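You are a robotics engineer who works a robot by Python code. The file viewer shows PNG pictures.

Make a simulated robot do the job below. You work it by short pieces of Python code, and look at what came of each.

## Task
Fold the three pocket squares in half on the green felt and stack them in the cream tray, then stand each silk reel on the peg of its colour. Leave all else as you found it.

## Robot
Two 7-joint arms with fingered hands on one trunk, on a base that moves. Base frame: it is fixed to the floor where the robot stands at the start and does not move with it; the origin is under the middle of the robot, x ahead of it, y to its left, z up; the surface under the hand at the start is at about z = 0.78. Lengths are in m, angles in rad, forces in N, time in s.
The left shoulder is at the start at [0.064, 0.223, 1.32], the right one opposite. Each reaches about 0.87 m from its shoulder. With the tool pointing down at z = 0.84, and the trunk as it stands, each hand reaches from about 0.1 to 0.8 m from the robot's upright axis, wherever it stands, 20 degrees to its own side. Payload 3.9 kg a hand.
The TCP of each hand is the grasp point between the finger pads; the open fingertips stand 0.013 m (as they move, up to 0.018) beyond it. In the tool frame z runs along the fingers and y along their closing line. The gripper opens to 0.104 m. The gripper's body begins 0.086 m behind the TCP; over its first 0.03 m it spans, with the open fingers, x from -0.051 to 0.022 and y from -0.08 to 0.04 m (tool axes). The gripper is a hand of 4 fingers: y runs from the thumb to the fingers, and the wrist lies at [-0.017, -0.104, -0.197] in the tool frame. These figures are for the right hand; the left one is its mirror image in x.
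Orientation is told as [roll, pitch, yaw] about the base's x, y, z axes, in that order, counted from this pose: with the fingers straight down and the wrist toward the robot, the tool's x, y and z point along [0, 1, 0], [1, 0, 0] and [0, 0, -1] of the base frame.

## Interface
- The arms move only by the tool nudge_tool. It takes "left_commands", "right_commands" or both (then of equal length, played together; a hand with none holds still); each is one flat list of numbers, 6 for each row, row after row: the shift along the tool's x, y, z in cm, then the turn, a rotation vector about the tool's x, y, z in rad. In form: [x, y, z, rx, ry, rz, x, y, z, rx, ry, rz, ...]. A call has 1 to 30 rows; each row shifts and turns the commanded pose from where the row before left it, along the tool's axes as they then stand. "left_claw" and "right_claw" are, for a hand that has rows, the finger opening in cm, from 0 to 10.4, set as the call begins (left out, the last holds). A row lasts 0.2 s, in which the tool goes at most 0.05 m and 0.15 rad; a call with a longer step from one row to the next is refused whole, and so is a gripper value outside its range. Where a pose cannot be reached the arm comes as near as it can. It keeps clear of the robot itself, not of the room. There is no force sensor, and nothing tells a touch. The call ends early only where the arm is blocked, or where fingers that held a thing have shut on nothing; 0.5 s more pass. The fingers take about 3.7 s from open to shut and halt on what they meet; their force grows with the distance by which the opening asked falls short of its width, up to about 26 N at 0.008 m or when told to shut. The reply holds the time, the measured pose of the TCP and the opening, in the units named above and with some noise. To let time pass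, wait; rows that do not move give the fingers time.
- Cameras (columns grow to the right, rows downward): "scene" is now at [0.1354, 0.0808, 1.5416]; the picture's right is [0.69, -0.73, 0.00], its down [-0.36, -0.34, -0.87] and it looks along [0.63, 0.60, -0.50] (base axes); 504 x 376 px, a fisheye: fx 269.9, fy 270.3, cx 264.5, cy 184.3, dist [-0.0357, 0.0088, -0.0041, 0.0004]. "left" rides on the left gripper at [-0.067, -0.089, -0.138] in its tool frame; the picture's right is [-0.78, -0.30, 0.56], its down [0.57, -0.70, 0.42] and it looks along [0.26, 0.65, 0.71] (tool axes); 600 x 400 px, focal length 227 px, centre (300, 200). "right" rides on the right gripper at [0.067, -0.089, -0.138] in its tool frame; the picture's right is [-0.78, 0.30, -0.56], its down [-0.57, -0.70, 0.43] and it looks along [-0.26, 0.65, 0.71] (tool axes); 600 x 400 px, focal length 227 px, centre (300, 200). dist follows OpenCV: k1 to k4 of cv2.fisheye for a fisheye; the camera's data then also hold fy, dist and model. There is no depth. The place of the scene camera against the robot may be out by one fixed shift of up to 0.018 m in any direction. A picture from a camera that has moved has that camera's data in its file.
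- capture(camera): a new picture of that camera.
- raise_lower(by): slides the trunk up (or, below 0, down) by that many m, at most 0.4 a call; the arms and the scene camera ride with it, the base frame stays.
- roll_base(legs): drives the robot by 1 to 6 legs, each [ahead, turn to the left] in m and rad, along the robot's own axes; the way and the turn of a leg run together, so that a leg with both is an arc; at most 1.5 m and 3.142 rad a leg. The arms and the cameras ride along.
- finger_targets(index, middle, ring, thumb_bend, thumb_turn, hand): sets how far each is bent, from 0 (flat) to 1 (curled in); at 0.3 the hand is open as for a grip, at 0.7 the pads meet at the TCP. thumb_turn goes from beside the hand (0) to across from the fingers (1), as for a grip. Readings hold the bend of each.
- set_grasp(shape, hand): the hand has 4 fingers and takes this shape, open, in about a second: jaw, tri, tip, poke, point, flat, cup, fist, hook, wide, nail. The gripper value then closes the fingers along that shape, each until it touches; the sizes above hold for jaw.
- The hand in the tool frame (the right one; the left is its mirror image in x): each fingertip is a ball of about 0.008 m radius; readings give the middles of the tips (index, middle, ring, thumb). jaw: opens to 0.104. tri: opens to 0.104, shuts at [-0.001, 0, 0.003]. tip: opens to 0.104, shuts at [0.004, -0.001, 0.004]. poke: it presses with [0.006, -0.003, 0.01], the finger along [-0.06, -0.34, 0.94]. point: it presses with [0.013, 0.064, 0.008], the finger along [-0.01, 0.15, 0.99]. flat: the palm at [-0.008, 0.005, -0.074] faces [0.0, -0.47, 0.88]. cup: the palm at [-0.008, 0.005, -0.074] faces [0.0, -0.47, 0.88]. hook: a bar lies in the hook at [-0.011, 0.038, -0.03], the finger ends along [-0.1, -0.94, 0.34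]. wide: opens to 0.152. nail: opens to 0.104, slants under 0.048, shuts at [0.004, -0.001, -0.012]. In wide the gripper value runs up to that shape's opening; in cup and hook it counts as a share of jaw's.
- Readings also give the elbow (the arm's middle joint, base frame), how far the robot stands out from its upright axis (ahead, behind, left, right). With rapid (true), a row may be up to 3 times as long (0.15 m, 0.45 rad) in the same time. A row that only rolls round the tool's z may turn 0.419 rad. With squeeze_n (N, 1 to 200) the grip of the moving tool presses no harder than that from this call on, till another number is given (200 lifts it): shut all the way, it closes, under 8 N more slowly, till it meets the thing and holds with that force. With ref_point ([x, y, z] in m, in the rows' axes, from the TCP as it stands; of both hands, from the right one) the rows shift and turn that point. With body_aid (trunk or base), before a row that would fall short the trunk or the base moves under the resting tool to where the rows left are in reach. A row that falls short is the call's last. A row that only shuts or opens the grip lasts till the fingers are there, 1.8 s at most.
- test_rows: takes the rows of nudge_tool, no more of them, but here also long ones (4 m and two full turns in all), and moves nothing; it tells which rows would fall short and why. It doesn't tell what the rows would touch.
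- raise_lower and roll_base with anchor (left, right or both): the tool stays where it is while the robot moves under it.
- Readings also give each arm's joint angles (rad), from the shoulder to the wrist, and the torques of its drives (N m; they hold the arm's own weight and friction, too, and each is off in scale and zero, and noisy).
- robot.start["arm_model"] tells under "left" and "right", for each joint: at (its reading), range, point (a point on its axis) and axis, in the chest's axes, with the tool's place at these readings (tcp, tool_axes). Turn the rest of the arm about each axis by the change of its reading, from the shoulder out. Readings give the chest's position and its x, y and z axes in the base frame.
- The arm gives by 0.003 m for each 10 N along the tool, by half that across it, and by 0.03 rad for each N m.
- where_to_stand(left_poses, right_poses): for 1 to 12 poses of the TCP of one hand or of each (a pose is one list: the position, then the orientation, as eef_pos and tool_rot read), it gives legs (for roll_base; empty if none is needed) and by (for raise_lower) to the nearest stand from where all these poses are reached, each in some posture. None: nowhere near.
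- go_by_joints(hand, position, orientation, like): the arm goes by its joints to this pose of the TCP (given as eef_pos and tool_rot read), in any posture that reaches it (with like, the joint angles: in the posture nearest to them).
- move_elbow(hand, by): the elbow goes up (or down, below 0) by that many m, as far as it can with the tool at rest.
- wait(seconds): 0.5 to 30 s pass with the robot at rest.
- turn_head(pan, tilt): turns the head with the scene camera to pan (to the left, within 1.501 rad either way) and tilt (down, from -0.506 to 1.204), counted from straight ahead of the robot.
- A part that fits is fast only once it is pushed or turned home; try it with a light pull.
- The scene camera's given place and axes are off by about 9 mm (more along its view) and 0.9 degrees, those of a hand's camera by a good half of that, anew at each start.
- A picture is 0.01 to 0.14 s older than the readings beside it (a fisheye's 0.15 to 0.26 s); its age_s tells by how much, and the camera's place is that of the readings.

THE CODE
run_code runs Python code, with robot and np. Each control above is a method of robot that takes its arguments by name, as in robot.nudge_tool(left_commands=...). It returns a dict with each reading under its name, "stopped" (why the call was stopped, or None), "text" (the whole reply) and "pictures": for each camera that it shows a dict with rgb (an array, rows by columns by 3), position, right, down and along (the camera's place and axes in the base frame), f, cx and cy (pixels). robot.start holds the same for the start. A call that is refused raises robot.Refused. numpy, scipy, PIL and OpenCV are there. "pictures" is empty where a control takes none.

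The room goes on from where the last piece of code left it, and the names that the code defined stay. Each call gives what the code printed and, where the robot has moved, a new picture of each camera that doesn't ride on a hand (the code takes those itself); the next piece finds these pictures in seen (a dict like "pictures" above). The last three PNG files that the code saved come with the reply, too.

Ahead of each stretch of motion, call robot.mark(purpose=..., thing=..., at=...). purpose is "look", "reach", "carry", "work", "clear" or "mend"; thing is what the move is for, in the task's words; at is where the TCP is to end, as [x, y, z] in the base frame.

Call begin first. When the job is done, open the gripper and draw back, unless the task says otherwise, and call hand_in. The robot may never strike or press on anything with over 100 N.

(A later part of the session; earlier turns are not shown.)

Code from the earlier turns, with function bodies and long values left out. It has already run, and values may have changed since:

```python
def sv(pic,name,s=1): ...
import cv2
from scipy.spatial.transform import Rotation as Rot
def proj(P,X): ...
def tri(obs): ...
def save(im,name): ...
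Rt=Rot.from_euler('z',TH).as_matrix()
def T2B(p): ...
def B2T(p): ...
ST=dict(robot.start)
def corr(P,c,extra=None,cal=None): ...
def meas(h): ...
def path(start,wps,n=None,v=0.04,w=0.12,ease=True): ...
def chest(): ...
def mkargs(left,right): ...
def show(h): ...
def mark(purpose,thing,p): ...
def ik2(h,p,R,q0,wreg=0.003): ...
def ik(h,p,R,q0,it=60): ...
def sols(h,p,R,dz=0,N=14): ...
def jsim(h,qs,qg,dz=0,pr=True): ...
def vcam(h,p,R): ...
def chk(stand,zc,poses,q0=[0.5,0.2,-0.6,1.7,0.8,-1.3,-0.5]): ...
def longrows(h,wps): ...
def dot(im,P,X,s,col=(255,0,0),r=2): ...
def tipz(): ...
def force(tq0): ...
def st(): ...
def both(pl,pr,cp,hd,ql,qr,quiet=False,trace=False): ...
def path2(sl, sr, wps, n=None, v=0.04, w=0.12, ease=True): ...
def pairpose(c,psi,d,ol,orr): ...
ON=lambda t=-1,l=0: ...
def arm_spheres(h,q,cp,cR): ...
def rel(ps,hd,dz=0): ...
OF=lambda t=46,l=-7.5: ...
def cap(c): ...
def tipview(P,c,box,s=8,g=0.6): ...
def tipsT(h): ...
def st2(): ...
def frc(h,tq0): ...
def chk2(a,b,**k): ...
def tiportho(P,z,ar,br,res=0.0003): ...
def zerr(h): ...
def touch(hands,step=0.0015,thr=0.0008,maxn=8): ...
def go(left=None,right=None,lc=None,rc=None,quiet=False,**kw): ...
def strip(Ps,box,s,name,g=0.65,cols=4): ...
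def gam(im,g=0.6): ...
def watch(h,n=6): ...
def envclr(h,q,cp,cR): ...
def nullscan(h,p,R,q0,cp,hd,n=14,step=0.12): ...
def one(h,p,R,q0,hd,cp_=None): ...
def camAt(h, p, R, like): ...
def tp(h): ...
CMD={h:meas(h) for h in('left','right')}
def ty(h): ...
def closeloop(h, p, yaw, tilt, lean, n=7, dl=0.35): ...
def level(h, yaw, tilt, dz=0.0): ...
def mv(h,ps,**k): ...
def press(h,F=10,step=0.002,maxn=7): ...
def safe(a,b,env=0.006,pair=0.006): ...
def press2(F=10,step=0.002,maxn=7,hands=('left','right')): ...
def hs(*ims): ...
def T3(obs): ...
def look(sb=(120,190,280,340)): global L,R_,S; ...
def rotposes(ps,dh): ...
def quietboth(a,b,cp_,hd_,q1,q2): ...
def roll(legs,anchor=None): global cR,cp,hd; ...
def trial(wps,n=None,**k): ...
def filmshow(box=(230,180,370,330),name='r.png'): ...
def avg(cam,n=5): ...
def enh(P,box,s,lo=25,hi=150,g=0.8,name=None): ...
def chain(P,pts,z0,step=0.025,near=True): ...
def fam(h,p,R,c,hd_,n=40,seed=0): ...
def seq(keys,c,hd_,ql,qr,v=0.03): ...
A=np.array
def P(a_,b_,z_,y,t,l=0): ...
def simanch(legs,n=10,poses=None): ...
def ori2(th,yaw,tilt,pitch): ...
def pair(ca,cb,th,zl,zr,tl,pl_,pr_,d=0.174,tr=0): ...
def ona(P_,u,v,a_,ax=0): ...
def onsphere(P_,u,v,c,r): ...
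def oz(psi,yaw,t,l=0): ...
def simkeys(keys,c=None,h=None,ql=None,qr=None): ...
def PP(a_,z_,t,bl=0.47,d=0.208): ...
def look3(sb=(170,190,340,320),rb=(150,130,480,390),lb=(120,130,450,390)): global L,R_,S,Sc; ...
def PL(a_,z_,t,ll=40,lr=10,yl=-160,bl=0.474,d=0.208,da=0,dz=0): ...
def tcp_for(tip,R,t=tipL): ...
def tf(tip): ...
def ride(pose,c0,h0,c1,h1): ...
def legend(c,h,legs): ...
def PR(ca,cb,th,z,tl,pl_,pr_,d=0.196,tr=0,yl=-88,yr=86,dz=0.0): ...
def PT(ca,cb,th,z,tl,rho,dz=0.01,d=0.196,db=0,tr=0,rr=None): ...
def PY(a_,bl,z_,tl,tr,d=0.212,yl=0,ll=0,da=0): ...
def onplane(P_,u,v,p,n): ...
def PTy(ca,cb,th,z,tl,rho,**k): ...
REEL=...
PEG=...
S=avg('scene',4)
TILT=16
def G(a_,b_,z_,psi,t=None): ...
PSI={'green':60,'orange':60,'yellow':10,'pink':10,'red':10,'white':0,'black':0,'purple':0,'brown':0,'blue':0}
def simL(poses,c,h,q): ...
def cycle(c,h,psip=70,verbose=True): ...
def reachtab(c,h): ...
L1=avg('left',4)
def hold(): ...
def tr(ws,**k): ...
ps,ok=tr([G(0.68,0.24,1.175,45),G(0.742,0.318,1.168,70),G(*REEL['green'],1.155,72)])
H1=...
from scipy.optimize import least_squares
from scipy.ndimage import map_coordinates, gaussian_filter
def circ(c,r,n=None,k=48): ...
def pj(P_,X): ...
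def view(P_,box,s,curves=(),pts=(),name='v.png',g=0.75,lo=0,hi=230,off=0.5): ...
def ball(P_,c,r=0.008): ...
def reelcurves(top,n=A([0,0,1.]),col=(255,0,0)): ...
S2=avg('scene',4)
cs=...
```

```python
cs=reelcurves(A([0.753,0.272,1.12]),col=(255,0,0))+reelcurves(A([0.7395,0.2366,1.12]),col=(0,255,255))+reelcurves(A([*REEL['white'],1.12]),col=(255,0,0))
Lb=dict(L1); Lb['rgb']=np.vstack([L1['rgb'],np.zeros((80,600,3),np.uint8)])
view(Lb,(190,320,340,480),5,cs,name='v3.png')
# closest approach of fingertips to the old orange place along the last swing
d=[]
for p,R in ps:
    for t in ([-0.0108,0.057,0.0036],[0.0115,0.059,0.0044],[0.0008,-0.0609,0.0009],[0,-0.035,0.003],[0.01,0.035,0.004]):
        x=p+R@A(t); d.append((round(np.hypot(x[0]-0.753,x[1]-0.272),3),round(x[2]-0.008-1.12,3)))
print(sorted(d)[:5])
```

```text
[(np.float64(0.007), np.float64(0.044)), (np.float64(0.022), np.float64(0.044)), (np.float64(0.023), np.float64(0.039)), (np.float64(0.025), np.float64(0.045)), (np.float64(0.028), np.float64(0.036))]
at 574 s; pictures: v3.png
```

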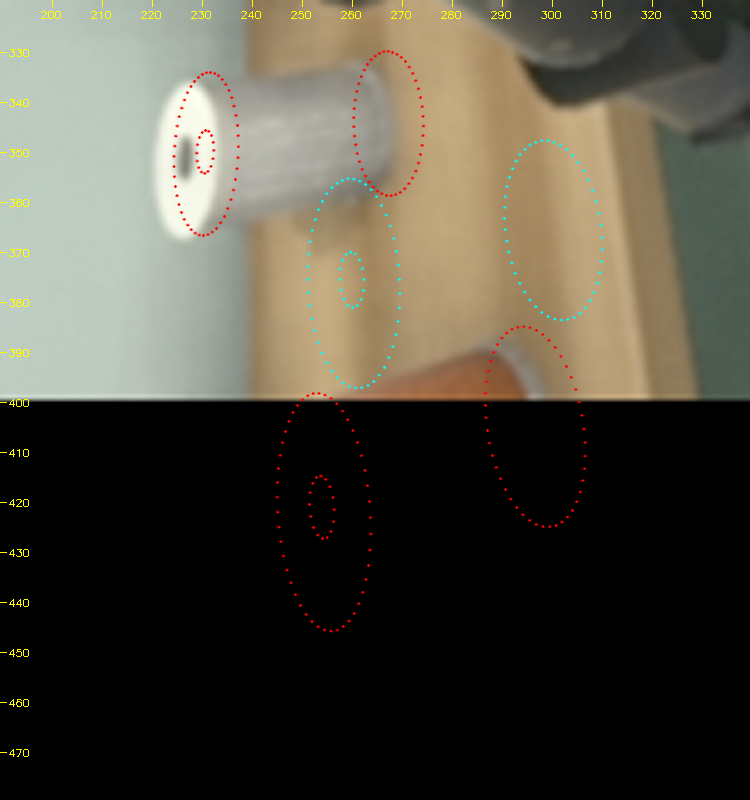

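```python
def hole(P_,u,v,R=7):
    # centroid of the dark hole on the white flange
    g=P_['rgb'].astype(float)[...,2]; 
    for it in range(3):
        u0,v0=int(round(u)),int(round(v)); w=g[v0-R:v0+R+1,u0-R:u0+R+1]; yy,xx=np.mgrid[v0-R:v0+R+1,u0-R:u0+R+1]
        hi=np.percentile(w,75); lo=w.min(); m=np.clip(((hi+lo)/2+0.2*(hi-lo)-w)/(0.4*(hi-lo)),0,1)
        n,lab=cv2.connectedComponents((m>0).astype(np.uint8)); k=lab[R,R]; m=m*(lab==k)
        u=(m*xx).sum()/m.sum(); v=(m*yy).sum()/m.sum()
    return u,v
ob={'white':[(L1,226.5,351),(H1,351.5,117.5)],'purple':[(L1,221.3,301),(H1,371.5,54.5)]}
for k,o in ob.items():
    o=[(p_,*hole(p_,u,v,5)) for p_,u,v in o]; X,res=tri(o); print(k,[np.round(x[1:],1) for x in o],B2T(X),res)
def edges(P_,X,nrm_from,sign,L=3.5,ch=None):
    # sub-pixel edge along the image normal of closed curve X; sign=-1: bright inside
    uv=pj(P_,X); t=np.roll(uv,-1,0)-np.roll(uv,1,0); n=np.c_[t[:,1],-t[:,0]]; n/=np.linalg.norm(n,axis=1)[:,None]
    n*=np.sign(((uv-uv.mean(0))*n).sum(1))[:,None]
    g=P_['rgb'].astype(float); g=g[...,2] if ch is None else g@A(ch); s=np.arange(-L,L+.01,0.1); out=[];st=[]
    for p,m in zip(uv,n):
        pr=map_coordinates(g,[p[1]+s*m[1],p[0]+s*m[0]],order=3,prefilter=False,mode='nearest'); d=sign*np.gradient(pr,s); i=d.argmax(); out.append(p+s[i]*m); st.append(d[i] if 0<i<len(s)-1 else 0)
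    return A(out),n,A(st)
def fittop(P_,c0,r=0.017,fixz=None,minst=8):
    c=A(c0,float)
    for it,L in enumerate((4,2.5,2)):
        X=circ(c,r,k=72); e,n,st=edges(P_,X,None,-1,L); ok=st>minst
        def f(x):
            cc=A([x[0],x[1],x[2] if fixz is None else fixz]); rr=r if fixz is None else x[2]
            return ((pj(P_,circ(cc,rr,k=72))-e)*n).sum(1)[ok]
        s=least_squares(f,[c[0],c[1],c[2] if fixz is None else r],loss='cauchy',f_scale=0.3,x_scale=0.001)
        if fixz is None: c=s.x
        else: c=A([s.x[0],s.x[1],fixz]); r=s.x[2]
    return c,r,np.median(abs(s.fun)),ok.sum()
for k,(u,v) in {'green':(327.5,250.5),'orange':(392,164.5),'white':(351.5,117.5),'purple':(371.5,54.5),'yellow':(433.5,48)}.items():
    uu,vv=hole(H1,u,v,8 if k in('orange','yellow','green') else 6); c0=ona(H1,uu,vv,1.122,2); print(k,round(uu,1),round(vv,1),c0,fittop(H1,c0,fixz=1.122))
```

```text
white [array([226.6, 351.3]), array([351.3, 117.5])] [0.8029 0.2125 1.125 ] [0.0007, 0.0007]
purple [array([221.2, 301. ]), array([371.4,  54.4])] [0.8239 0.1518 1.1244] [0.0011, 0.0011]
green 326.1 251.9 [0.7476 0.3254 1.122 ] (array([0.7471, 0.3234, 1.122 ]), np.float64(0.01637695169941634), np.float64(0.12776542749182768), np.int64(58))
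orange 391.9 164.9 [0.7379 0.2371 1.122 ] (array([0.7381, 0.2372, 1.122 ]), np.float64(0.016202133000621177), np.float64(0.09813570344818186), np.int64(71))
white 351.3 117.5 [0.8059 0.2123 1.122 ] (array([0.806 , 0.2123, 1.122 ]), np.float64(0.01633117748228244), np.float64(0.09709176059173755), np.int64(72))
purple 371.3 54.4 [0.8256 0.1514 1.122 ] (array([0.8257, 0.1515, 1.122 ]), np.float64(0.016175080033846587), np.float64(0.10031270983718234), np.int64(72))
yellow 433.6 48.1 [0.7619 0.149  1.122 ] (array([0.7621, 0.149 , 1.122 ]), np.float64(0.016174151322487094), np.float64(0.09949579698418956), np.int64(71))
at 574 s; pictures: none, as the robot has not moved
```

```python
RF=0.016; cs=[]; M={}
for k,c0 in {'green':(0.747,0.3234),'orange':(0.738,0.237),'white':(0.806,0.2123),'purple':(0.8257,0.1515),'yellow':(0.762,0.149)}.items():
    c,r,e,n=fittop(H1,[c0[0]-0.002,c0[1],1.1245],fixz=1.1245); c2,_,e2,_=fittop(H1,c,r=RF); print(k,c,round(r,5),c2); M[k]=c
    cs+=[(circ(c,RF),(255,0,0)),(circ(c,0.004,k=16),(255,0,0)),(circ(c-A([0,0,0.048]),RF),(0,255,255))]
view(H1,(300,130,460,290),7,cs)
view(H1,(330,10,500,160),6,cs,name='v2.png');
```

```text
green [0.7451 0.3223 1.1245] 0.01611 [0.744  0.3216 1.1258]
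orange [0.7363 0.2375 1.1245] 0.01593 [0.7368 0.2374 1.1238]
white [0.803  0.213  1.1245] 0.01606 [0.8024 0.2132 1.125 ]
purple [0.8224 0.1532 1.1245] 0.0159 [0.8237 0.1526 1.1235]
yellow [0.7599 0.1508 1.1245] 0.0159 [0.7607 0.1501 1.1236]
at 574 s; pictures: v.png, v2.png
```

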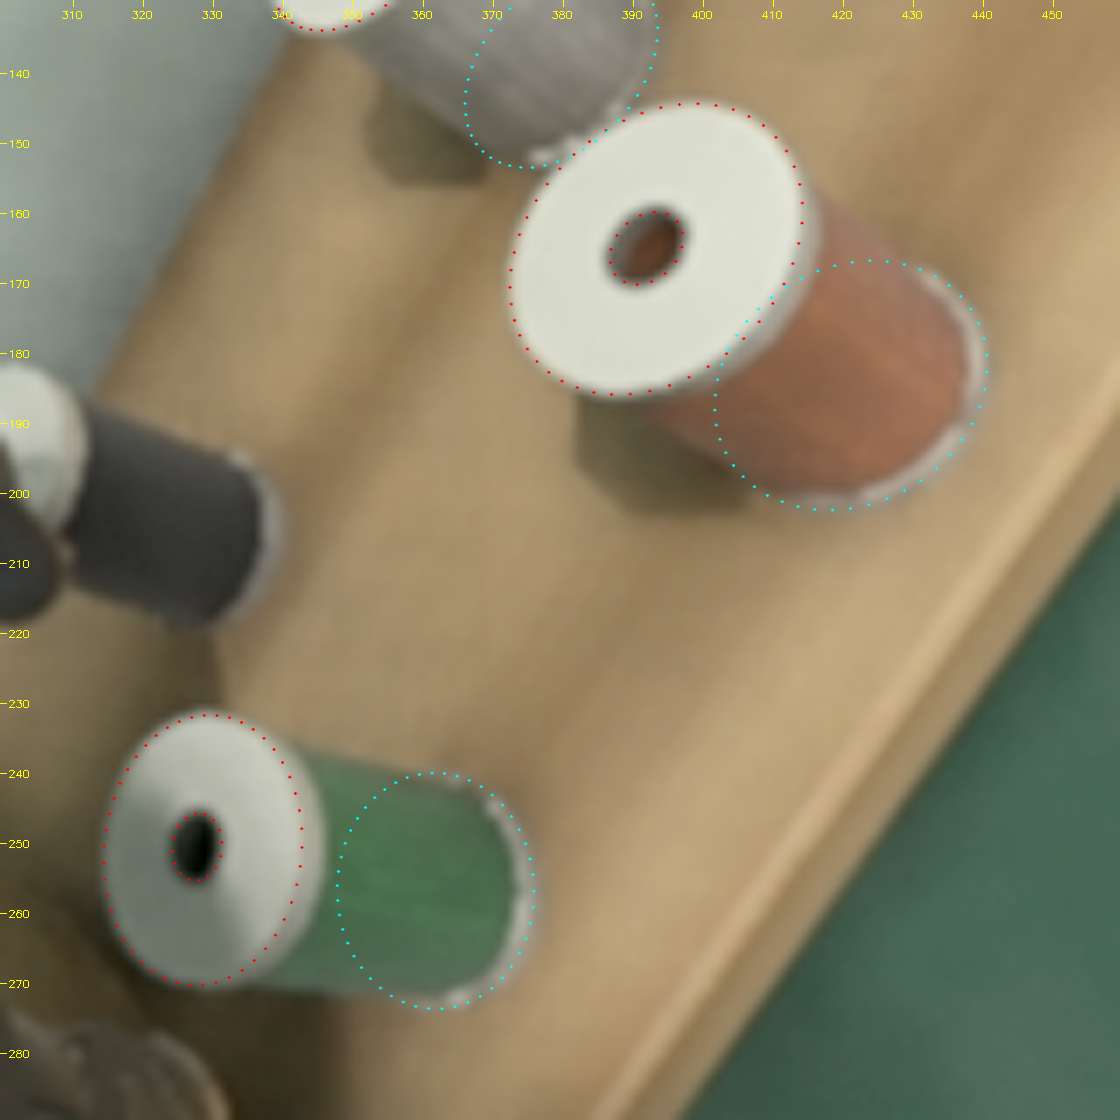

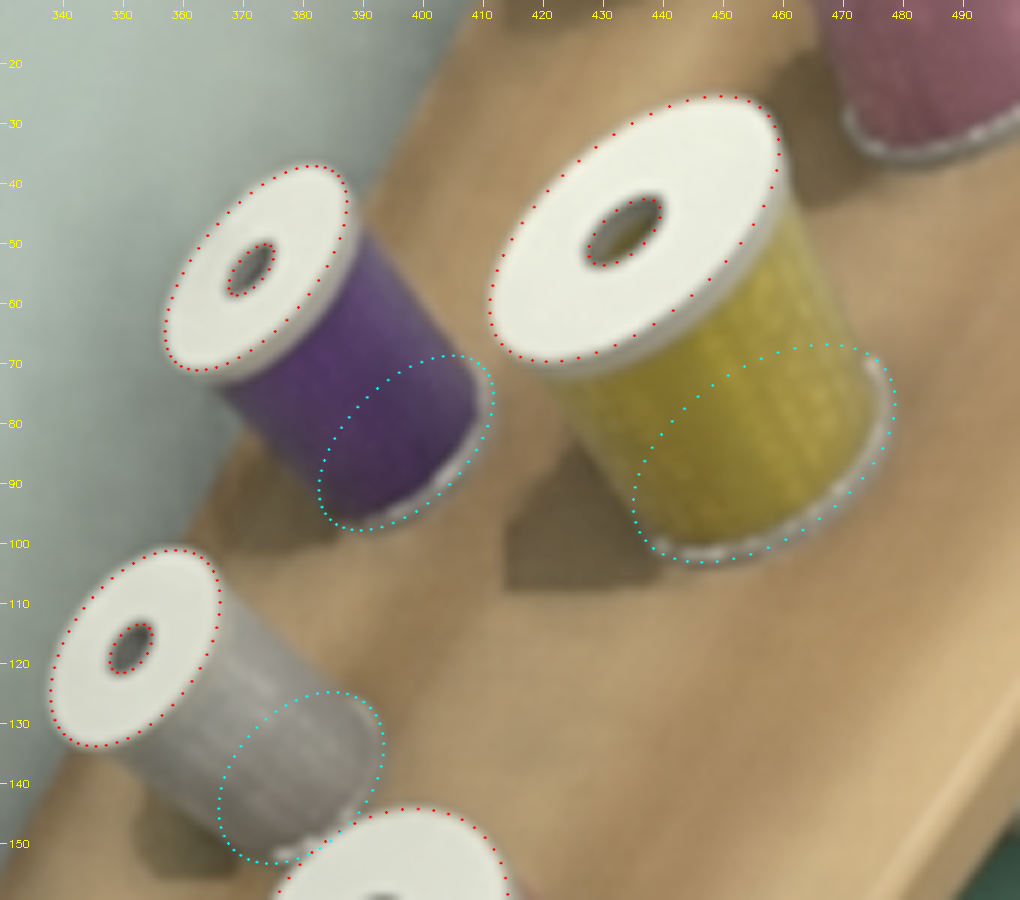

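```python
def avgp(cam='left',n=5):
    ims=[cap(cam) for i in range(n)]; P_=dict(ims[-1]); P_['rgb']=np.mean([p['rgb'] for p in ims],0).round().astype(np.uint8)
    for k in('position','right','down','along'): P_[k]=np.mean([p[k] for p in ims],0)
    if cam=='left':
        Rc=np.c_[P_['right'],P_['down'],P_['along']]; U,_,Vt=np.linalg.svd(Rc); Rc=U@Vt; P_['right'],P_['down'],P_['along']=Rc.T
        P_['spread']=np.std([p['position'] for p in ims],0)
    return P_
def gpose(c,psi,dz=0.0145):
    R=oz(psi,-90,TILT); off=R@A([0.0003,0.0008,0.0035]); return (A([c[0]-off[0],c[1]-off[1],c[2]-dz]),R)
REEL['orange']=(0.7365,0.2374)
g=gpose(A([0.7448,0.3221,1.1245]),72); print(g[0])
ps=path(CMD['left'],[g],n=3); mv('left',ps); print(meas('left')[0])
H2=avgp(); print(H2['spread'])
cs=[(circ(M['green'],RF),(255,0,0)),(circ(M['green']-A([0,0,0.049]),RF),(0,255,255))]
view(H2,(240,180,380,320),7,cs)
for k in ('orange','white','purple'): print(k,fittop(H2,M[k],r=RF)[0],M[k])
```

```text
[0.7437 0.3212 1.11  ]
[0.7428 0.3215 1.1108]
[0. 0. 0.]
orange [0.737  0.2372 1.1229] [0.7363 0.2375 1.1245]
white [0.8046 0.2125 1.1225] [0.803  0.213  1.1245]
purple [0.8247 0.152  1.1222] [0.8224 0.1532 1.1245]
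at 575 s; pictures: scene, v.png
```

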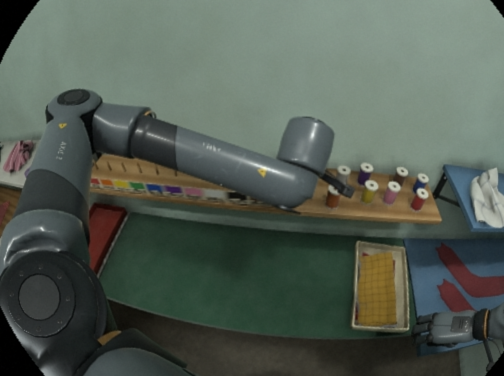

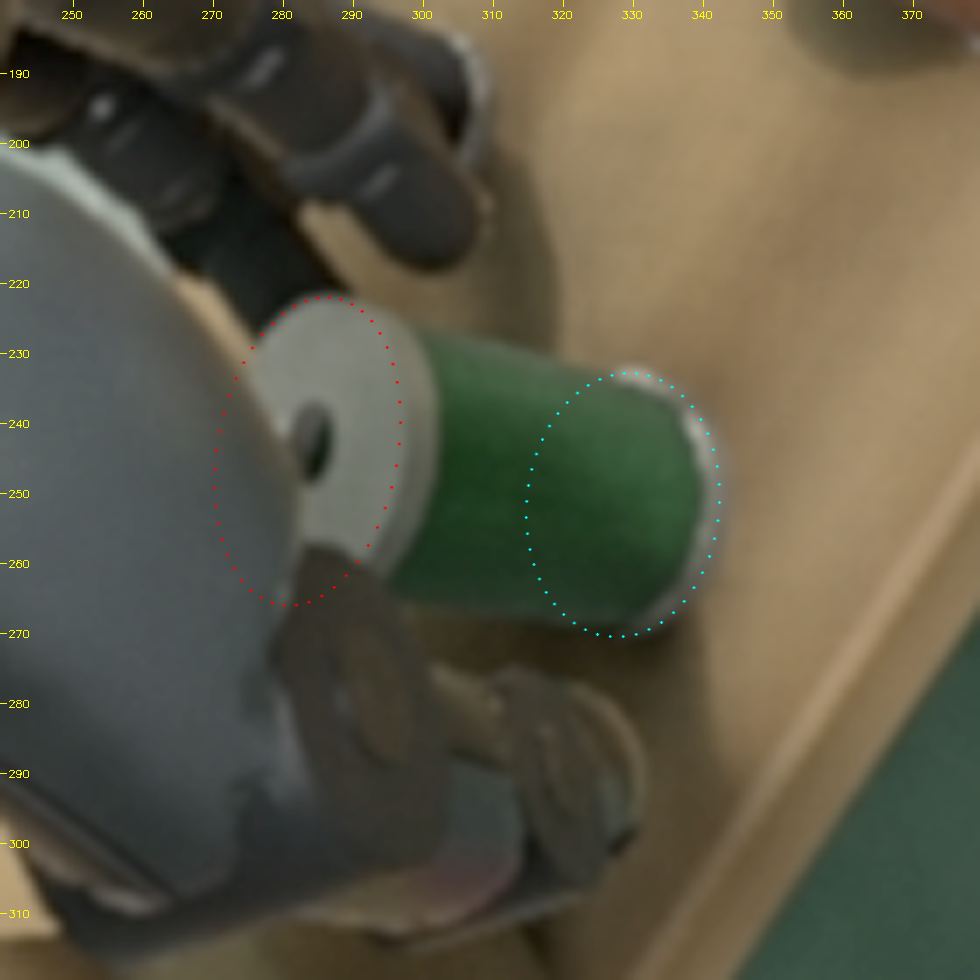

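```python
r=mv('left',[CMD['left']],c=0,squeeze_n=9); print(ST['time'],ST['left_grip_width'],ST['left_fingertips'],ST['left_bend'])
H3=avgp()
view(H3,(240,180,380,320),7,cs+[(ball(H3,t),(255,255,0)) for t in tipsT('left')[[0,1,3]]]);
```

```text
577.6 0.0244 [[-0.0082, 0.0182, 0.0039], [0.0108, 0.0204, 0.0026], [0.0293, -0.0067, -0.0601], [0.0002, -0.022, 0.0034]] [0.62, 0.61, 0.99, 0.6, 1.0]
at 578 s; pictures: scene, v.png
```

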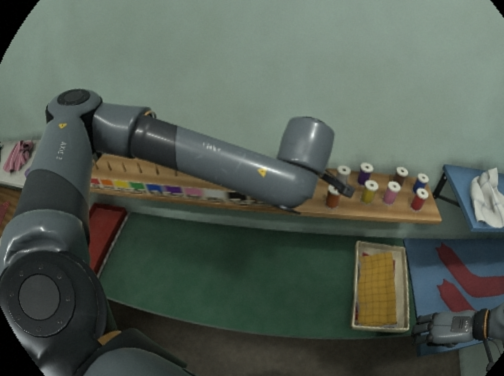

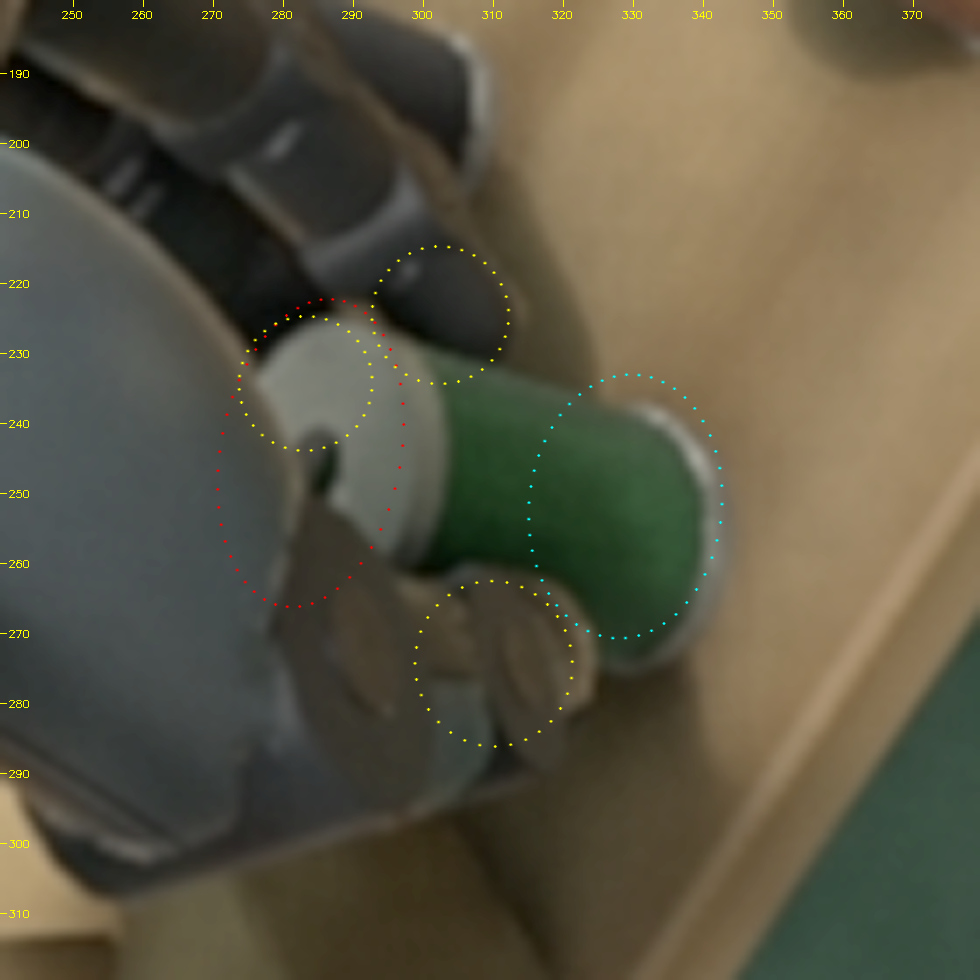

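```python
pg=PEG['green']; mark('carry','green silk reel',A([pg[0],pg[1],1.152]))
p0=CMD['left'][0]
ps,ok=tr([G(p0[0],p0[1],1.15,72),G(0.744,0.345,1.205,71),G(0.744,0.45,1.225,70),G(0.744,0.65,1.225,68),G(0.744,pg[1]-0.002,1.210,68)])
print(len(ps),ok)
if ok:
    mv('left',ps); print(meas('left')[0],ST['left_joint angles'],ST['left_grip_width'],ST['left_fingertips'])
    H4=avgp(); sv(H4,'l.png',2)
```

```text
{'env': (0.053, 0, 'left', 'ring', 'rack'), 'pair': (0.307, 0, 'cam', 'kn'), 'ik': (0.0, 13, 'right'), 'marg': (0.07, 6, 'left', 4), 'swmin': (0.326, 7, 'left'), 'swmax': (0.383, 13, 'left')} 
   ql [ 1.36  2.38 -1.53  2.24  1.48 -0.73  0.16] qr [ 1.    1.71 -1.78  2.09 -0.69  0.51  1.25]
14 True
[0.7436 0.7089 1.2108] [1.382, 2.382, -1.548, 2.243, 1.475, -0.744, 0.157] 0.0246 [[-0.0082, 0.0182, 0.0039], [0.0108, 0.0204, 0.0026], [0.0299, -0.0041, -0.0643], [0.0007, -0.0224, 0.0021]]
at 581 s; pictures: scene, l.png
```

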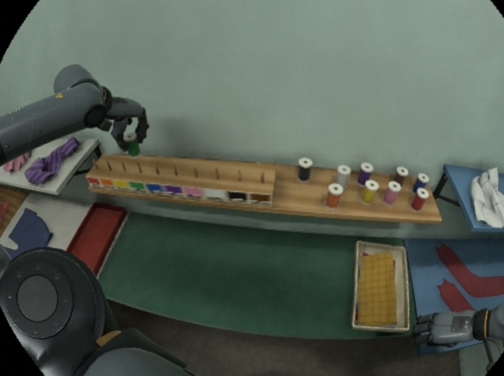

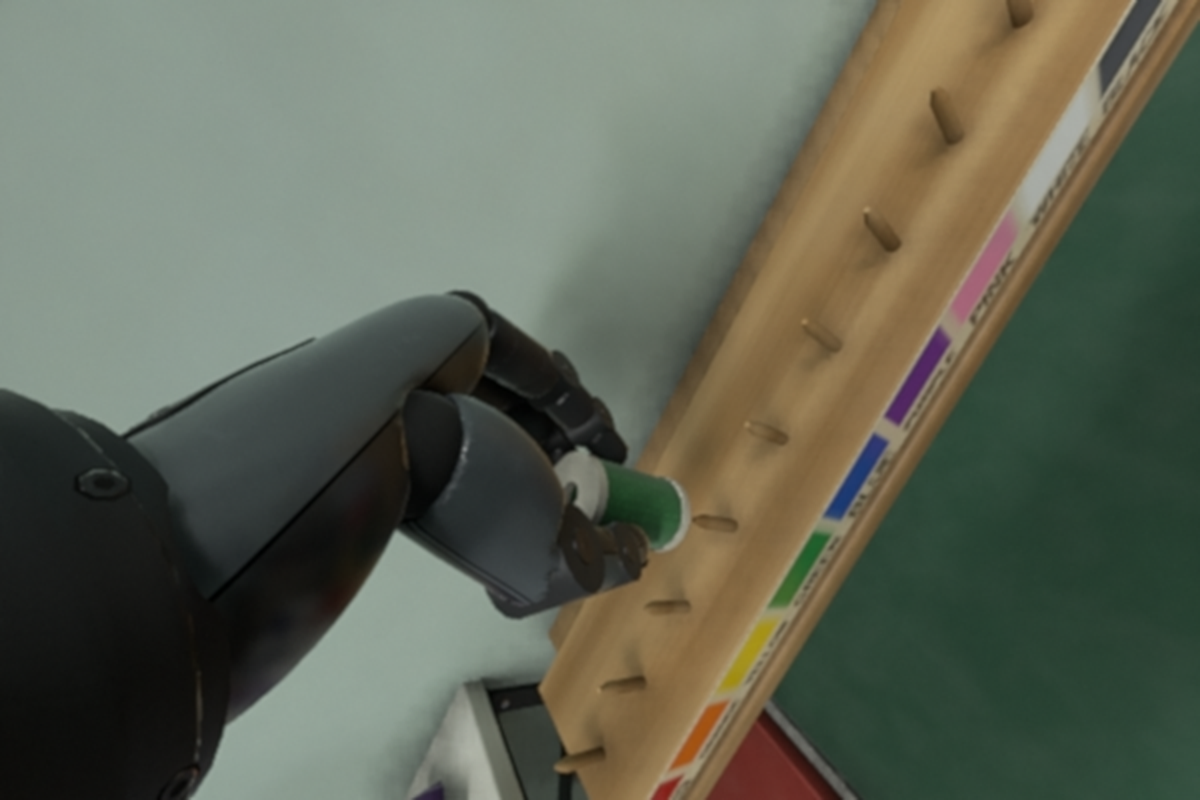

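```python
def pegcurves(c,zt=1.146,zb=1.115,col=(0,0,255)):
    return [(circ([c[0],c[1],zb],0.00325,k=12),col),(A([[c[0],c[1],zt]]),col)]
view(H4,(265,200,405,340),8,[],name='v.png',lo=20,hi=200)
view(H4,(380,30,500,200),7,[],name='v2.png',lo=40,hi=200)
view(H4,(260,280,400,400),8,[],name='v3.png',lo=20,hi=200);
```

```text
at 581 s; pictures: v.png, v2.png, v3.png
```

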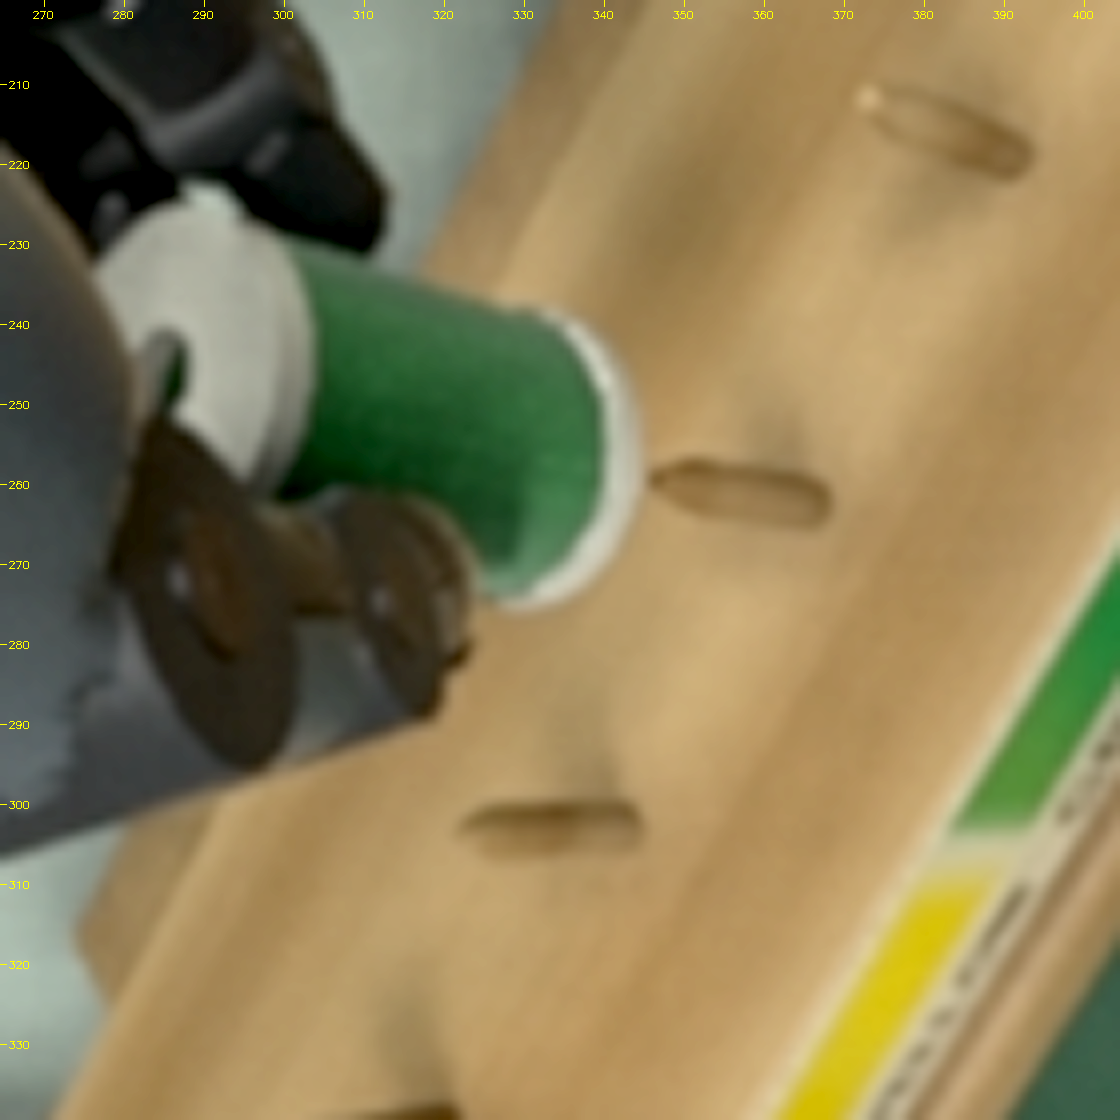

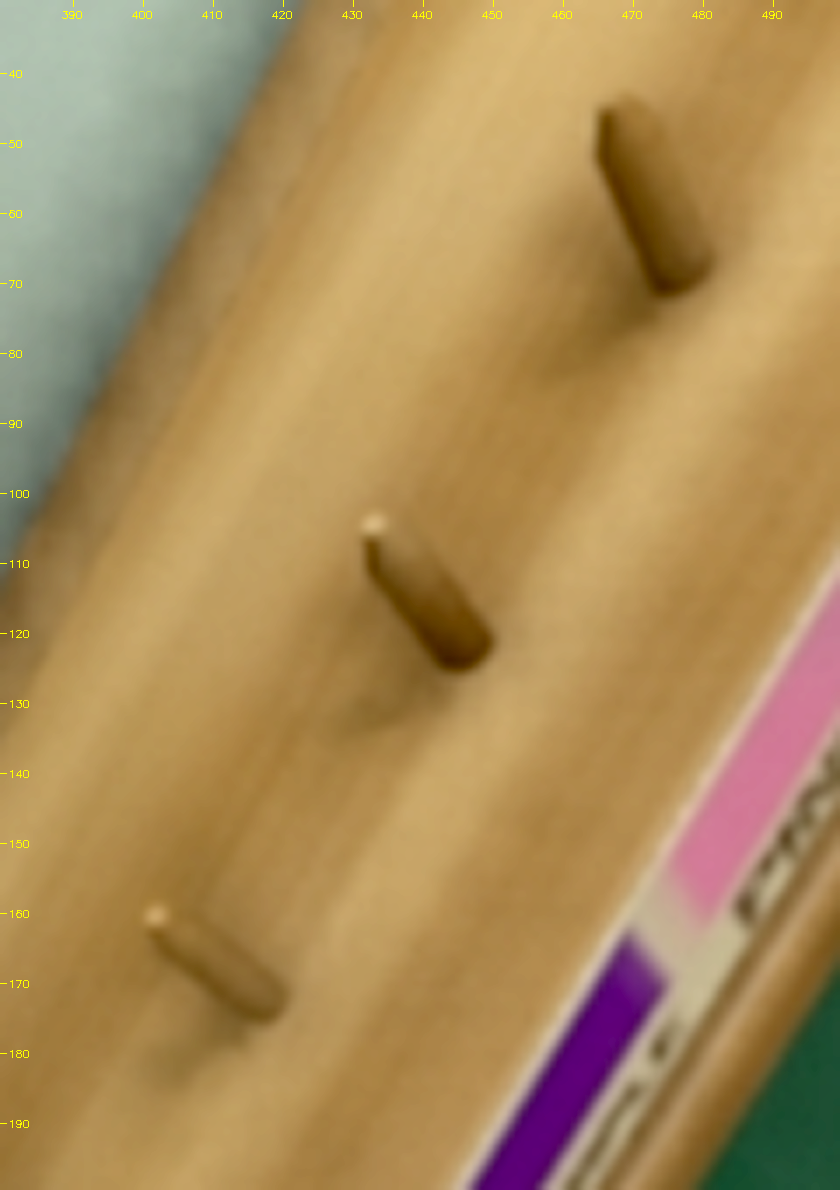

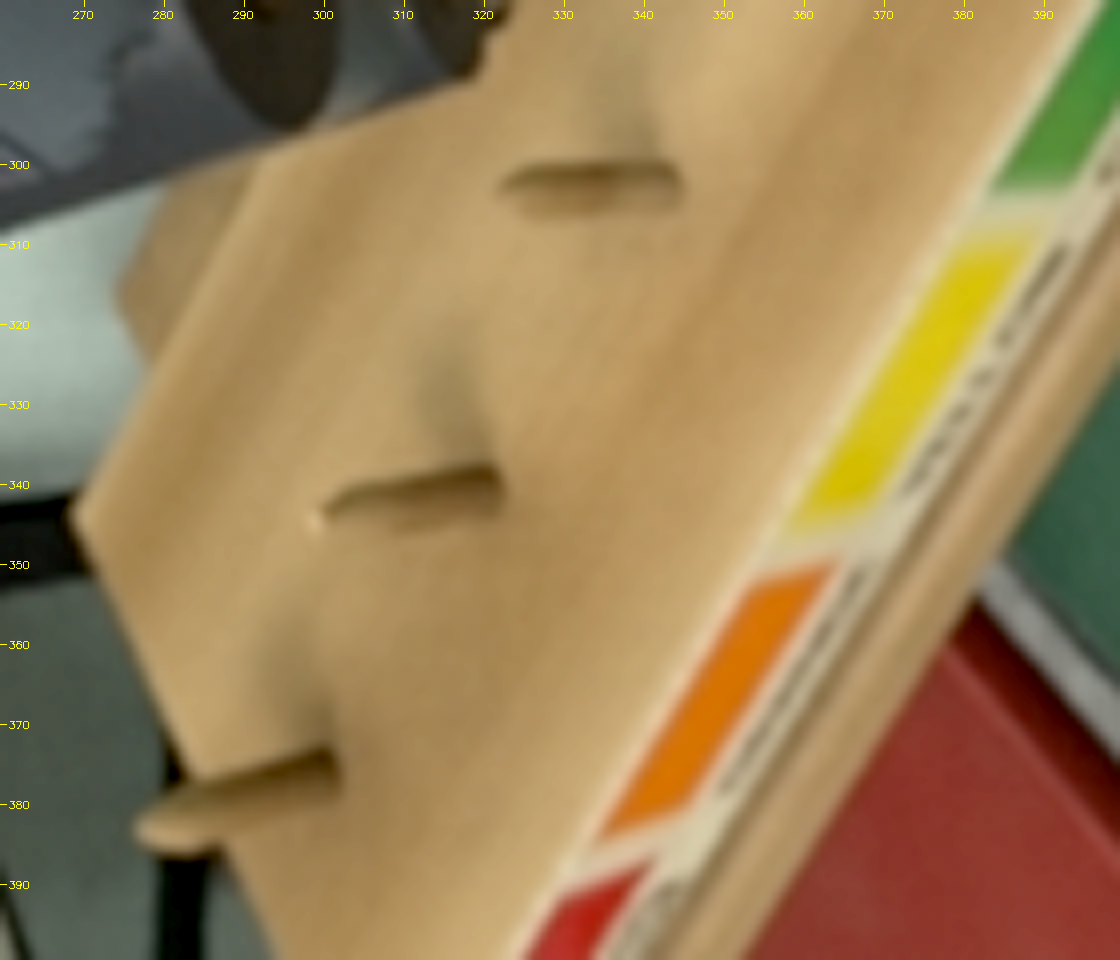

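```python
PN=['brown','black','white','pink','purple','blue','green','yellow','orange','red']
tipo={'pink':(433,104.4),'purple':(401.7,160.3),'blue':(373.0,211.7),'green':(346.7,259.5),'yellow':(322.6,302.8),'orange':(299.2,344.3),'red':(277.8,383.3)}
baso={'white':(476.5,66.5),'pink':(445.5,120.8),'purple':(416.8,171.6),'blue':(390.2,218.3),'green':(365.3,262),'yellow':(342,303),'orange':(320,341),'red':(299,376.5)}
def rowfit(P_,tipo,baso,k0,sp=0.052,Lfix=None):
    i0=PN.index(k0)
    def mod(x):
        Rr=Rot.from_rotvec(x[3:6]).as_matrix(); L=x[6] if Lfix is None else Lfix
        T={k:x[:3]+Rr@A([0,sp*(i-i0),0]) for i,k in enumerate(PN)}; return T,{k:T[k]-Rr[:,2]*L for k in T}
    def f(x):
        T,B=mod(x); return np.r_[np.concatenate([pj(P_,T[k])[0]-tipo[k] for k in tipo]) if tipo else [],np.concatenate([pj(P_,B[k])[0]-baso[k] for k in baso]) if baso else [],x[3:6]/0.01*0.3,(x[6]-0.031)*30]
    s=least_squares(f,[*PEG[k0],1.146,0,0,0,0.031],x_scale=[.001]*3+[.01]*3+[.001],loss='soft_l1',f_scale=0.4)
    return s,mod(s.x)
s,(T_,B_)=rowfit(H4,tipo,baso,'green'); print(s.x,s.fun.round(1))
def reelpts(x,h=0.0495):
    n=A([x[3],x[4],1.]); n/=np.linalg.norm(n); bot=A(x[:3]); return bot+h*n,bot,n
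def reelfit(P_,x0,h=0.0495,show=True,name='v.png'):
    x=A(x0,float); o=B2T(P_['position']); img=P_['rgb'].astype(float)
    def curves(x):
        top,bot,n=reelpts(x,h); return [circ(top,RF,n,72),circ(top-0.0035*n,RF,n,72),circ(bot,RF,n,72),circ(top,0.004,n,24)]
    return curves(x)
p,R=meas('left'); print(p)
x0=[0.7425,0.7065,1.1755,0,0]
c=reelfit(H4,x0)
view(H4,(265,200,385,300),9,[(c[0],(255,0,0)),(c[1],(255,255,0)),(c[2],(0,255,255)),(c[3],(255,0,0))]+[(circ(B_[k],0.0033,k=16),(0,0,255)) for k in PN],pts=[(A([T_[k] for k in PN]),(0,0,255))],lo=10,hi=200);
```

```text
[0.7462 0.715  1.1438 0.0098 0.0024 0.0172 0.0306] [-0.1 -0.2  0.1 -0.3  0.2 -0.2  0.1 -0.3 -0.4  0.6  0.2  0.2  0.3 -0.4  0.2  0.1  0.1  0.3 -0.1  0.  -0.3  0.2 -0.3  0.1 -0.3 -0.2 -0.1 -0.   0.5  0.2  0.3
  0.1  0.5 -0. ]
[0.7436 0.7089 1.2108]
at 581 s; pictures: v.png
```

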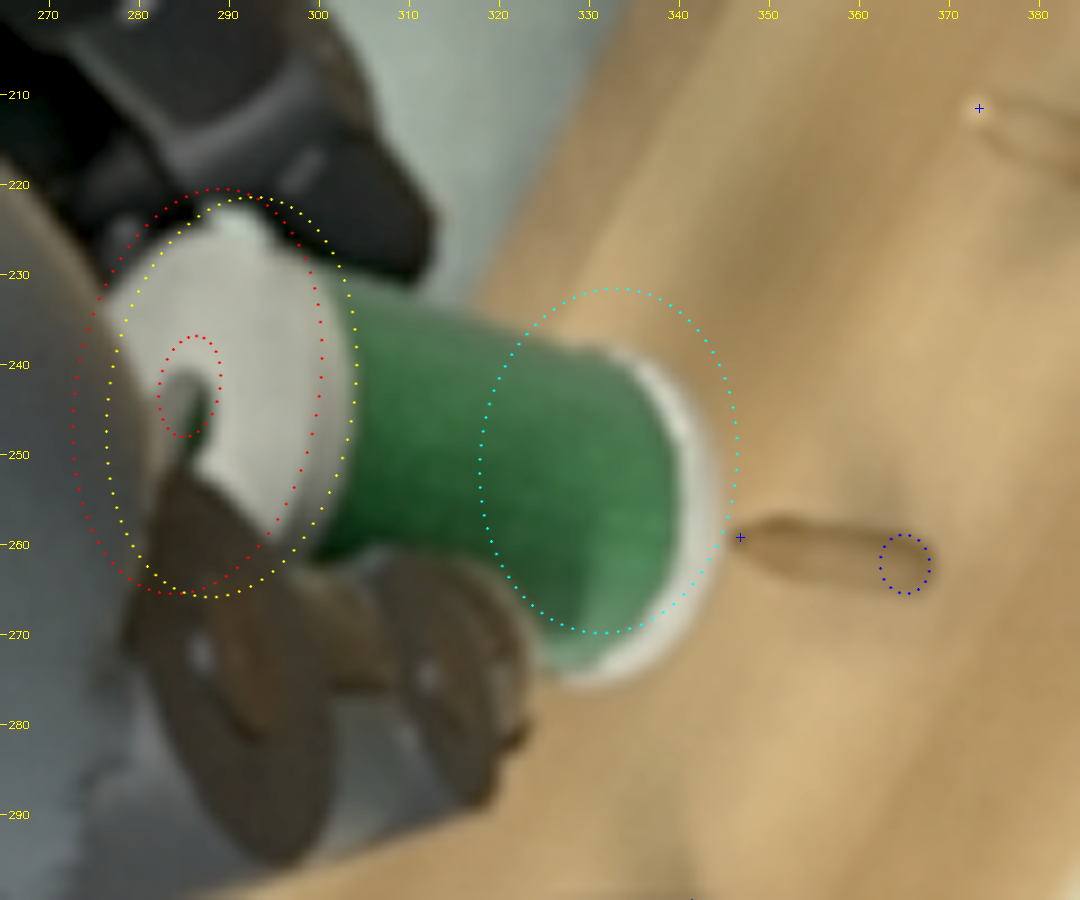

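```python
GEO=dict(h=0.0495,tf=0.003,rt=0.0148,rh=0.0042)
def arcs(P_,x,geo):
    top,bot,n=reelpts(x,geo['h']); o=B2T(P_['position']); out=[]
    def near(c,X): 
        v=o-c; v=v-n*(v@n); v/=np.linalg.norm(v); d=X-c; return (d@v)/np.linalg.norm(d,axis=1)
    X=circ(bot,RF,n,72); out.append(('bo',X,-1,near(bot,X)>0.12))
    c=bot+n*geo['tf']; X=circ(c,geo['rt'],n,72); out.append(('bt',X,+1,near(c,X)>0.25))
    c=top-n*geo['tf']; X=circ(c,RF,n,72); out.append(('tl',X,-1,near(c,X)>0.25))
    X=circ(top,RF,n,72); out.append(('tf',X,-1,near(top,X)<0.0))
    X=circ(top,geo['rh'],n,24); out.append(('ho',X,+1,np.ones(24,bool)))
    return out
def Wimg(P_): Q=dict(P_); w=P_['rgb'].min(2); Q['rgb']=np.dstack([w]*3); return Q
def fitreel(P_,x0,geo=GEO,mask=None,free=(),prior=None,Ls=(4,2.5,1.6,1.4),minst=6,fixed=None,use=('bo','bt','tl','tf','ho')):
    Q=Wimg(P_); x=np.r_[A(x0,float),[geo[k] for k in free]]
    for L in Ls:
        g=dict(geo,**dict(zip(free,x[5:]))); E=[]
        for nm,X,sg,vis in arcs(P_,x,g):
            e,n,st=edges(Q,X,None,sg,L); ok=vis&(st>minst)&(nm in use)
            if mask is not None: ok&=~mask(e)
            E.append((nm,e,n,ok))
        def f(x):
            g=dict(geo,**dict(zip(free,x[5:]))); r=[((pj(P_,a_[1])-e)*n).sum(1)[ok] for a_,(nm,e,n,ok) in zip(arcs(P_,x,g),E)]
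            return np.concatenate(r+([prior(x)] if prior else []))
        s=least_squares(f,x,loss='cauchy',f_scale=0.35,x_scale=[.001]*3+[.02]*2+[.001]*len(free)); x=s.x
    return x,E,s
for Pp,nm in ((H1,'H1'),(H2,'H2')):
    for k in ('green','orange','yellow','purple'):
        if nm=='H2' and k in('green','yellow','purple'): continue
        x,E,s=fitreel(Pp,[M[k][0],M[k][1],M[k][2]-0.0495,0,0],free=('h','tf','rt','rh'),prior=lambda x:A([x[3],x[4]])/0.003,Ls=(2,1.6,1.4))
        print(nm,k,x.round(4),[(e[0],int(e[3].sum())) for e in E],np.median(abs(s.fun)).round(2))
```

```text
H1 green [ 0.7447  0.3221  1.0762 -0.     -0.0002  0.0487  0.0039  0.0152  0.0041] [('bo', 29), ('bt', 29), ('tl', 30), ('tf', 36), ('ho', 24)] 0.11
H1 orange [0.737  0.2374 1.0748 0.0001 0.0002 0.0488 0.0003 0.0142 0.0044] [('bo', 22), ('bt', 30), ('tl', 30), ('tf', 35), ('ho', 24)] 0.1
H1 yellow [ 0.7622  0.1492  1.071  -0.0071  0.0003  0.0514  0.0042  0.015   0.0044] [('bo', 26), ('bt', 30), ('tl', 25), ('tf', 36), ('ho', 24)] 0.1
H1 purple [0.8245 0.1522 1.0741 0.     0.0002 0.0489 0.0046 0.0167 0.0043] [('bo', 23), ('bt', 22), ('tl', 24), ('tf', 36), ('ho', 24)] 0.1
H2 orange [ 0.7371  0.2372  1.0747  0.0001 -0.0001  0.048   0.0002  0.0143  0.0044] [('bo', 30), ('bt', 30), ('tl', 30), ('tf', 36), ('ho', 24)] 0.1
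at 581 s; pictures: none, as the robot has not moved
```

```python
from matplotlib_stub import * if False else None
```

```text
Traceback (most recent call last):
  File "code339", line 1
    from matplotlib_stub import * if False else None
                                  ^^
SyntaxError: invalid syntax
at 581 s; pictures: none, as the robot has not moved
```

```python
def polymask(poly):
    poly=A(poly,np.float32); return lambda e: A([cv2.pointPolygonTest(poly,(float(u),float(v)),False)>0 for u,v in e])
thumbC=polymask([(200,200),(266,214),(278,229),(282.5,243),(284,249.5),(291,253),(297,259.5),(305,259),(317,259),(324,266),(327,275),(326,290),(200,320)])
thumbO=polymask([(200,200),(266,214),(278,229),(283,243),(284,255),(291,257),(297,265),(305,273),(322,274),(333,285),(326,310),(200,320)])
for Pp,nm,ks,mk in ((H1,'H1',('green','orange','yellow','purple'),None),(H2,'H2',('green',),thumbO),(H2,'H2',('orange',),None)):
    for k in ks:
        x,E,s=fitreel(Pp,[M[k][0],M[k][1],M[k][2]-0.0495,0,0],free=('h','rt','rh'),mask=mk,prior=lambda x:A([x[3],x[4]])/0.003,Ls=(2,1.6,1.4))
        print(nm,k,x.round(4),[(e[0],int(e[3].sum())) for e in E],np.median(abs(s.fun)).round(2))
def tipaxis(n):
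    T=tipsT('left')[[0,1,3]]; 
    def f(x): 
        d=T-A([x[0],x[1],T[:,2].mean()]); d-=np.outer(d@n,n); return np.linalg.norm(d,axis=1)-x[2]
    s=least_squares(f,[*T.mean(0)[:2],0.02]); return A([s.x[0],s.x[1],T[:,2].mean()]),s.x[2]
def showreel(P_,x,E,geo,extra=[],pts=[],box=(265,205,385,295),name='v.png',s=9):
    im=view(P_,box,s,[(a_[1],(255,0,0)) for a_ in arcs(P_,x,geo)]+extra,pts=pts,name=None,lo=5,hi=210)
    for nm,e,n,ok in E:
        for u,v in e[ok]: cv2.circle(im,(int((u-box[0]+.5)*s),int((v-box[1]+.5)*s)),2,(0,255,255),-1)
    save(im,name)
GEO.update(h=0.049,rt=0.0149,rh=0.0043)
x,E,s=fitreel(H4,[0.7415,0.7115,1.1765,0,0],mask=thumbC); print(x.round(4),[(e[0],int(e[3].sum())) for e in E],np.median(abs(s.fun)).round(2))
top,bot,n=reelpts(x,GEO['h']); c,rr=tipaxis(n); print('tips axis',c,rr,'cam axis there',bot+n*(c[2]-bot[2])/n[2])
showreel(H4,x,E,GEO)
```

```text
H1 green [ 0.7432  0.3212  1.0793 -0.0003 -0.0001  0.0473  0.0149  0.0041] [('bo', 30), ('bt', 30), ('tl', 29), ('tf', 36), ('ho', 24)] 0.16
H1 orange [ 0.7383  0.2372  1.0717 -0.0002 -0.0002  0.0504  0.0151  0.0044] [('bo', 24), ('bt', 30), ('tl', 13), ('tf', 35), ('ho', 24)] 0.13
H1 yellow [ 0.7616  0.1496  1.0735 -0.0295  0.0199  0.0503  0.0149  0.0044] [('bo', 29), ('bt', 30), ('tl', 25), ('tf', 36), ('ho', 24)] 0.13
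H1 purple [ 0.8162  0.1567  1.0832 -0.0008 -0.0001  0.0456  0.0154  0.0042] [('bo', 23), ('bt', 27), ('tl', 20), ('tf', 36), ('ho', 24)] 0.23
H2 green [ 0.7406  0.3197  1.0816 -0.0003 -0.0003  0.0456  0.0156  0.0044] [('bo', 22), ('bt', 23), ('tl', 24), ('tf', 9), ('ho', 14)] 0.22
H2 orange [ 0.7367  0.2373  1.0753 -0.0005 -0.0003  0.0478  0.0156  0.0044] [('bo', 30), ('bt', 29), ('tl', 11), ('tf', 36), ('ho', 24)] 0.13
[ 0.741   0.712   1.177  -0.0182 -0.0642] [('bo', 30), ('bt', 29), ('tl', 19), ('tf', 8), ('ho', 12)] 0.19
tips axis [0.7447 0.7132 1.2084] 0.02204520301713854 cam axis there [0.7405 0.71   1.2084]
at 581 s; pictures: v.png
```

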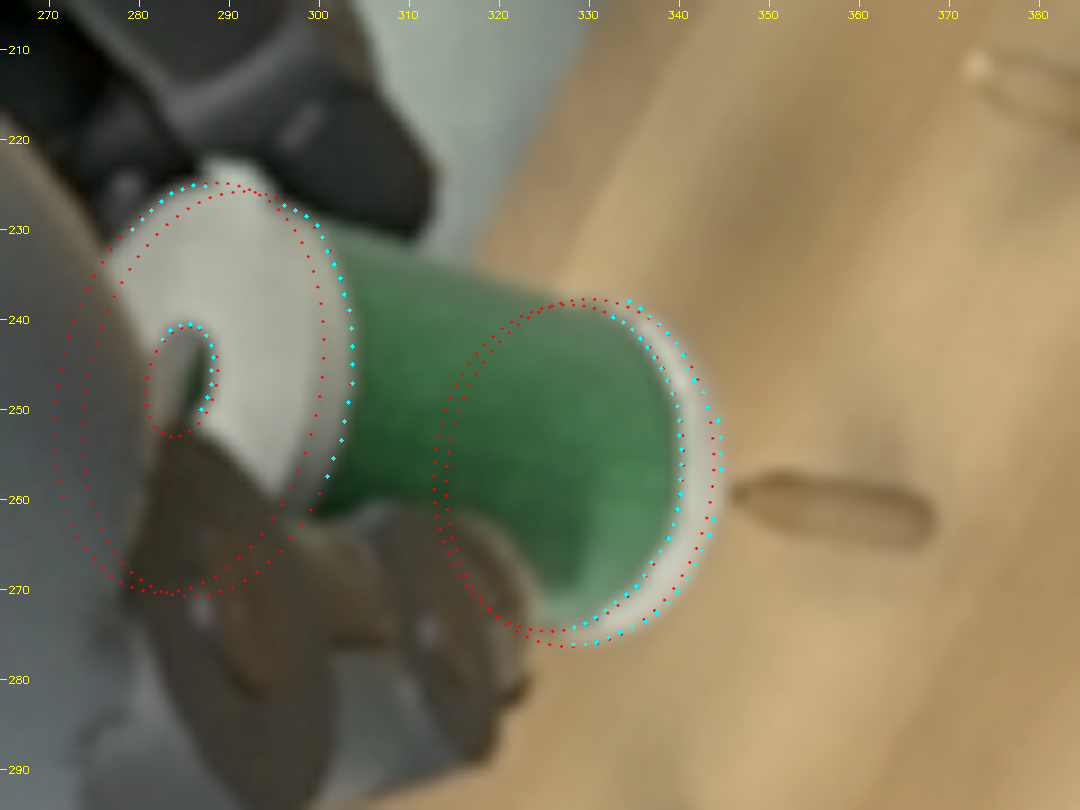

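```python
view(H1,(210,300,370,400),7,[],name='v2.png',lo=10,hi=170)
GEO.update(h=0.049,rt=0.0151,tf=0.004,rh=0.0043)
for Pp,nm,ks,mk in ((H1,'H1',('green','orange','yellow','white'),None),(H2,'H2',('green',),thumbO),(H2,'H2',('orange',),None)):
    for k in ks:
        zt=1.1238
        x,E,s=fitreel(Pp,[M[k][0],M[k][1],zt-0.049,0,0],free=('h',),mask=mk,prior=lambda x:A([(x[2]+x[5]-zt)/0.00002,x[3]/0.003,x[4]/0.003]),Ls=(1.6,1.4))
        x2,E2,s2=fitreel(Pp,x[:5],mask=mk,Ls=(1.6,1.4))
        print(nm,k,x.round(4),np.median(abs(s.fun)).round(2),' free:',x2.round(4),np.median(abs(s2.fun)).round(2))
x,E,s=fitreel(H3,[0.7415,0.3245,1.075,0,0],mask=thumbC); print('H3',x.round(4),np.median(abs(s.fun)).round(2))
x,E,s=fitreel(H4,[0.7425,0.713,1.175,0,0],mask=thumbC); print('H4',x.round(4),np.median(abs(s.fun)).round(2))
showreel(H4,x,E,GEO)
```

```text
H1 green [ 0.7456  0.3227  1.0742 -0.0003 -0.0003  0.0496] 0.2  free: [ 0.7449  0.3222  1.0757  0.0001 -0.0006] 0.19
H1 orange [ 0.7368  0.2374  1.0745 -0.0005 -0.0006  0.0493] 0.12  free: [ 0.7367  0.2376  1.075   0.     -0.0041] 0.11
H1 yellow [ 0.7606  0.1503  1.0738 -0.0005  0.      0.05  ] 0.11  free: [ 0.7598  0.151   1.0754  0.0044 -0.0063] 0.19
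H1 white [ 0.804   0.2128  1.0755 -0.0002 -0.      0.0483] 0.1  free: [ 0.8048  0.2127  1.0746 -0.0143  0.0025] 0.09
H2 green [ 0.745   0.322   1.074  -0.0001 -0.0009  0.0498] 0.19  free: [ 0.7437  0.3214  1.0761 -0.0016 -0.0028] 0.16
H2 orange [ 0.7361  0.2375  1.0743 -0.     -0.0008  0.0495] 0.19  free: [ 0.7375  0.2372  1.0737 -0.0076 -0.0005] 0.13
H3 [ 0.7409  0.3247  1.0765  0.006  -0.0475] 0.25
H4 [ 0.7412  0.7122  1.1755  0.0176 -0.0486] 0.2
at 581 s; pictures: v2.png, v.png
```

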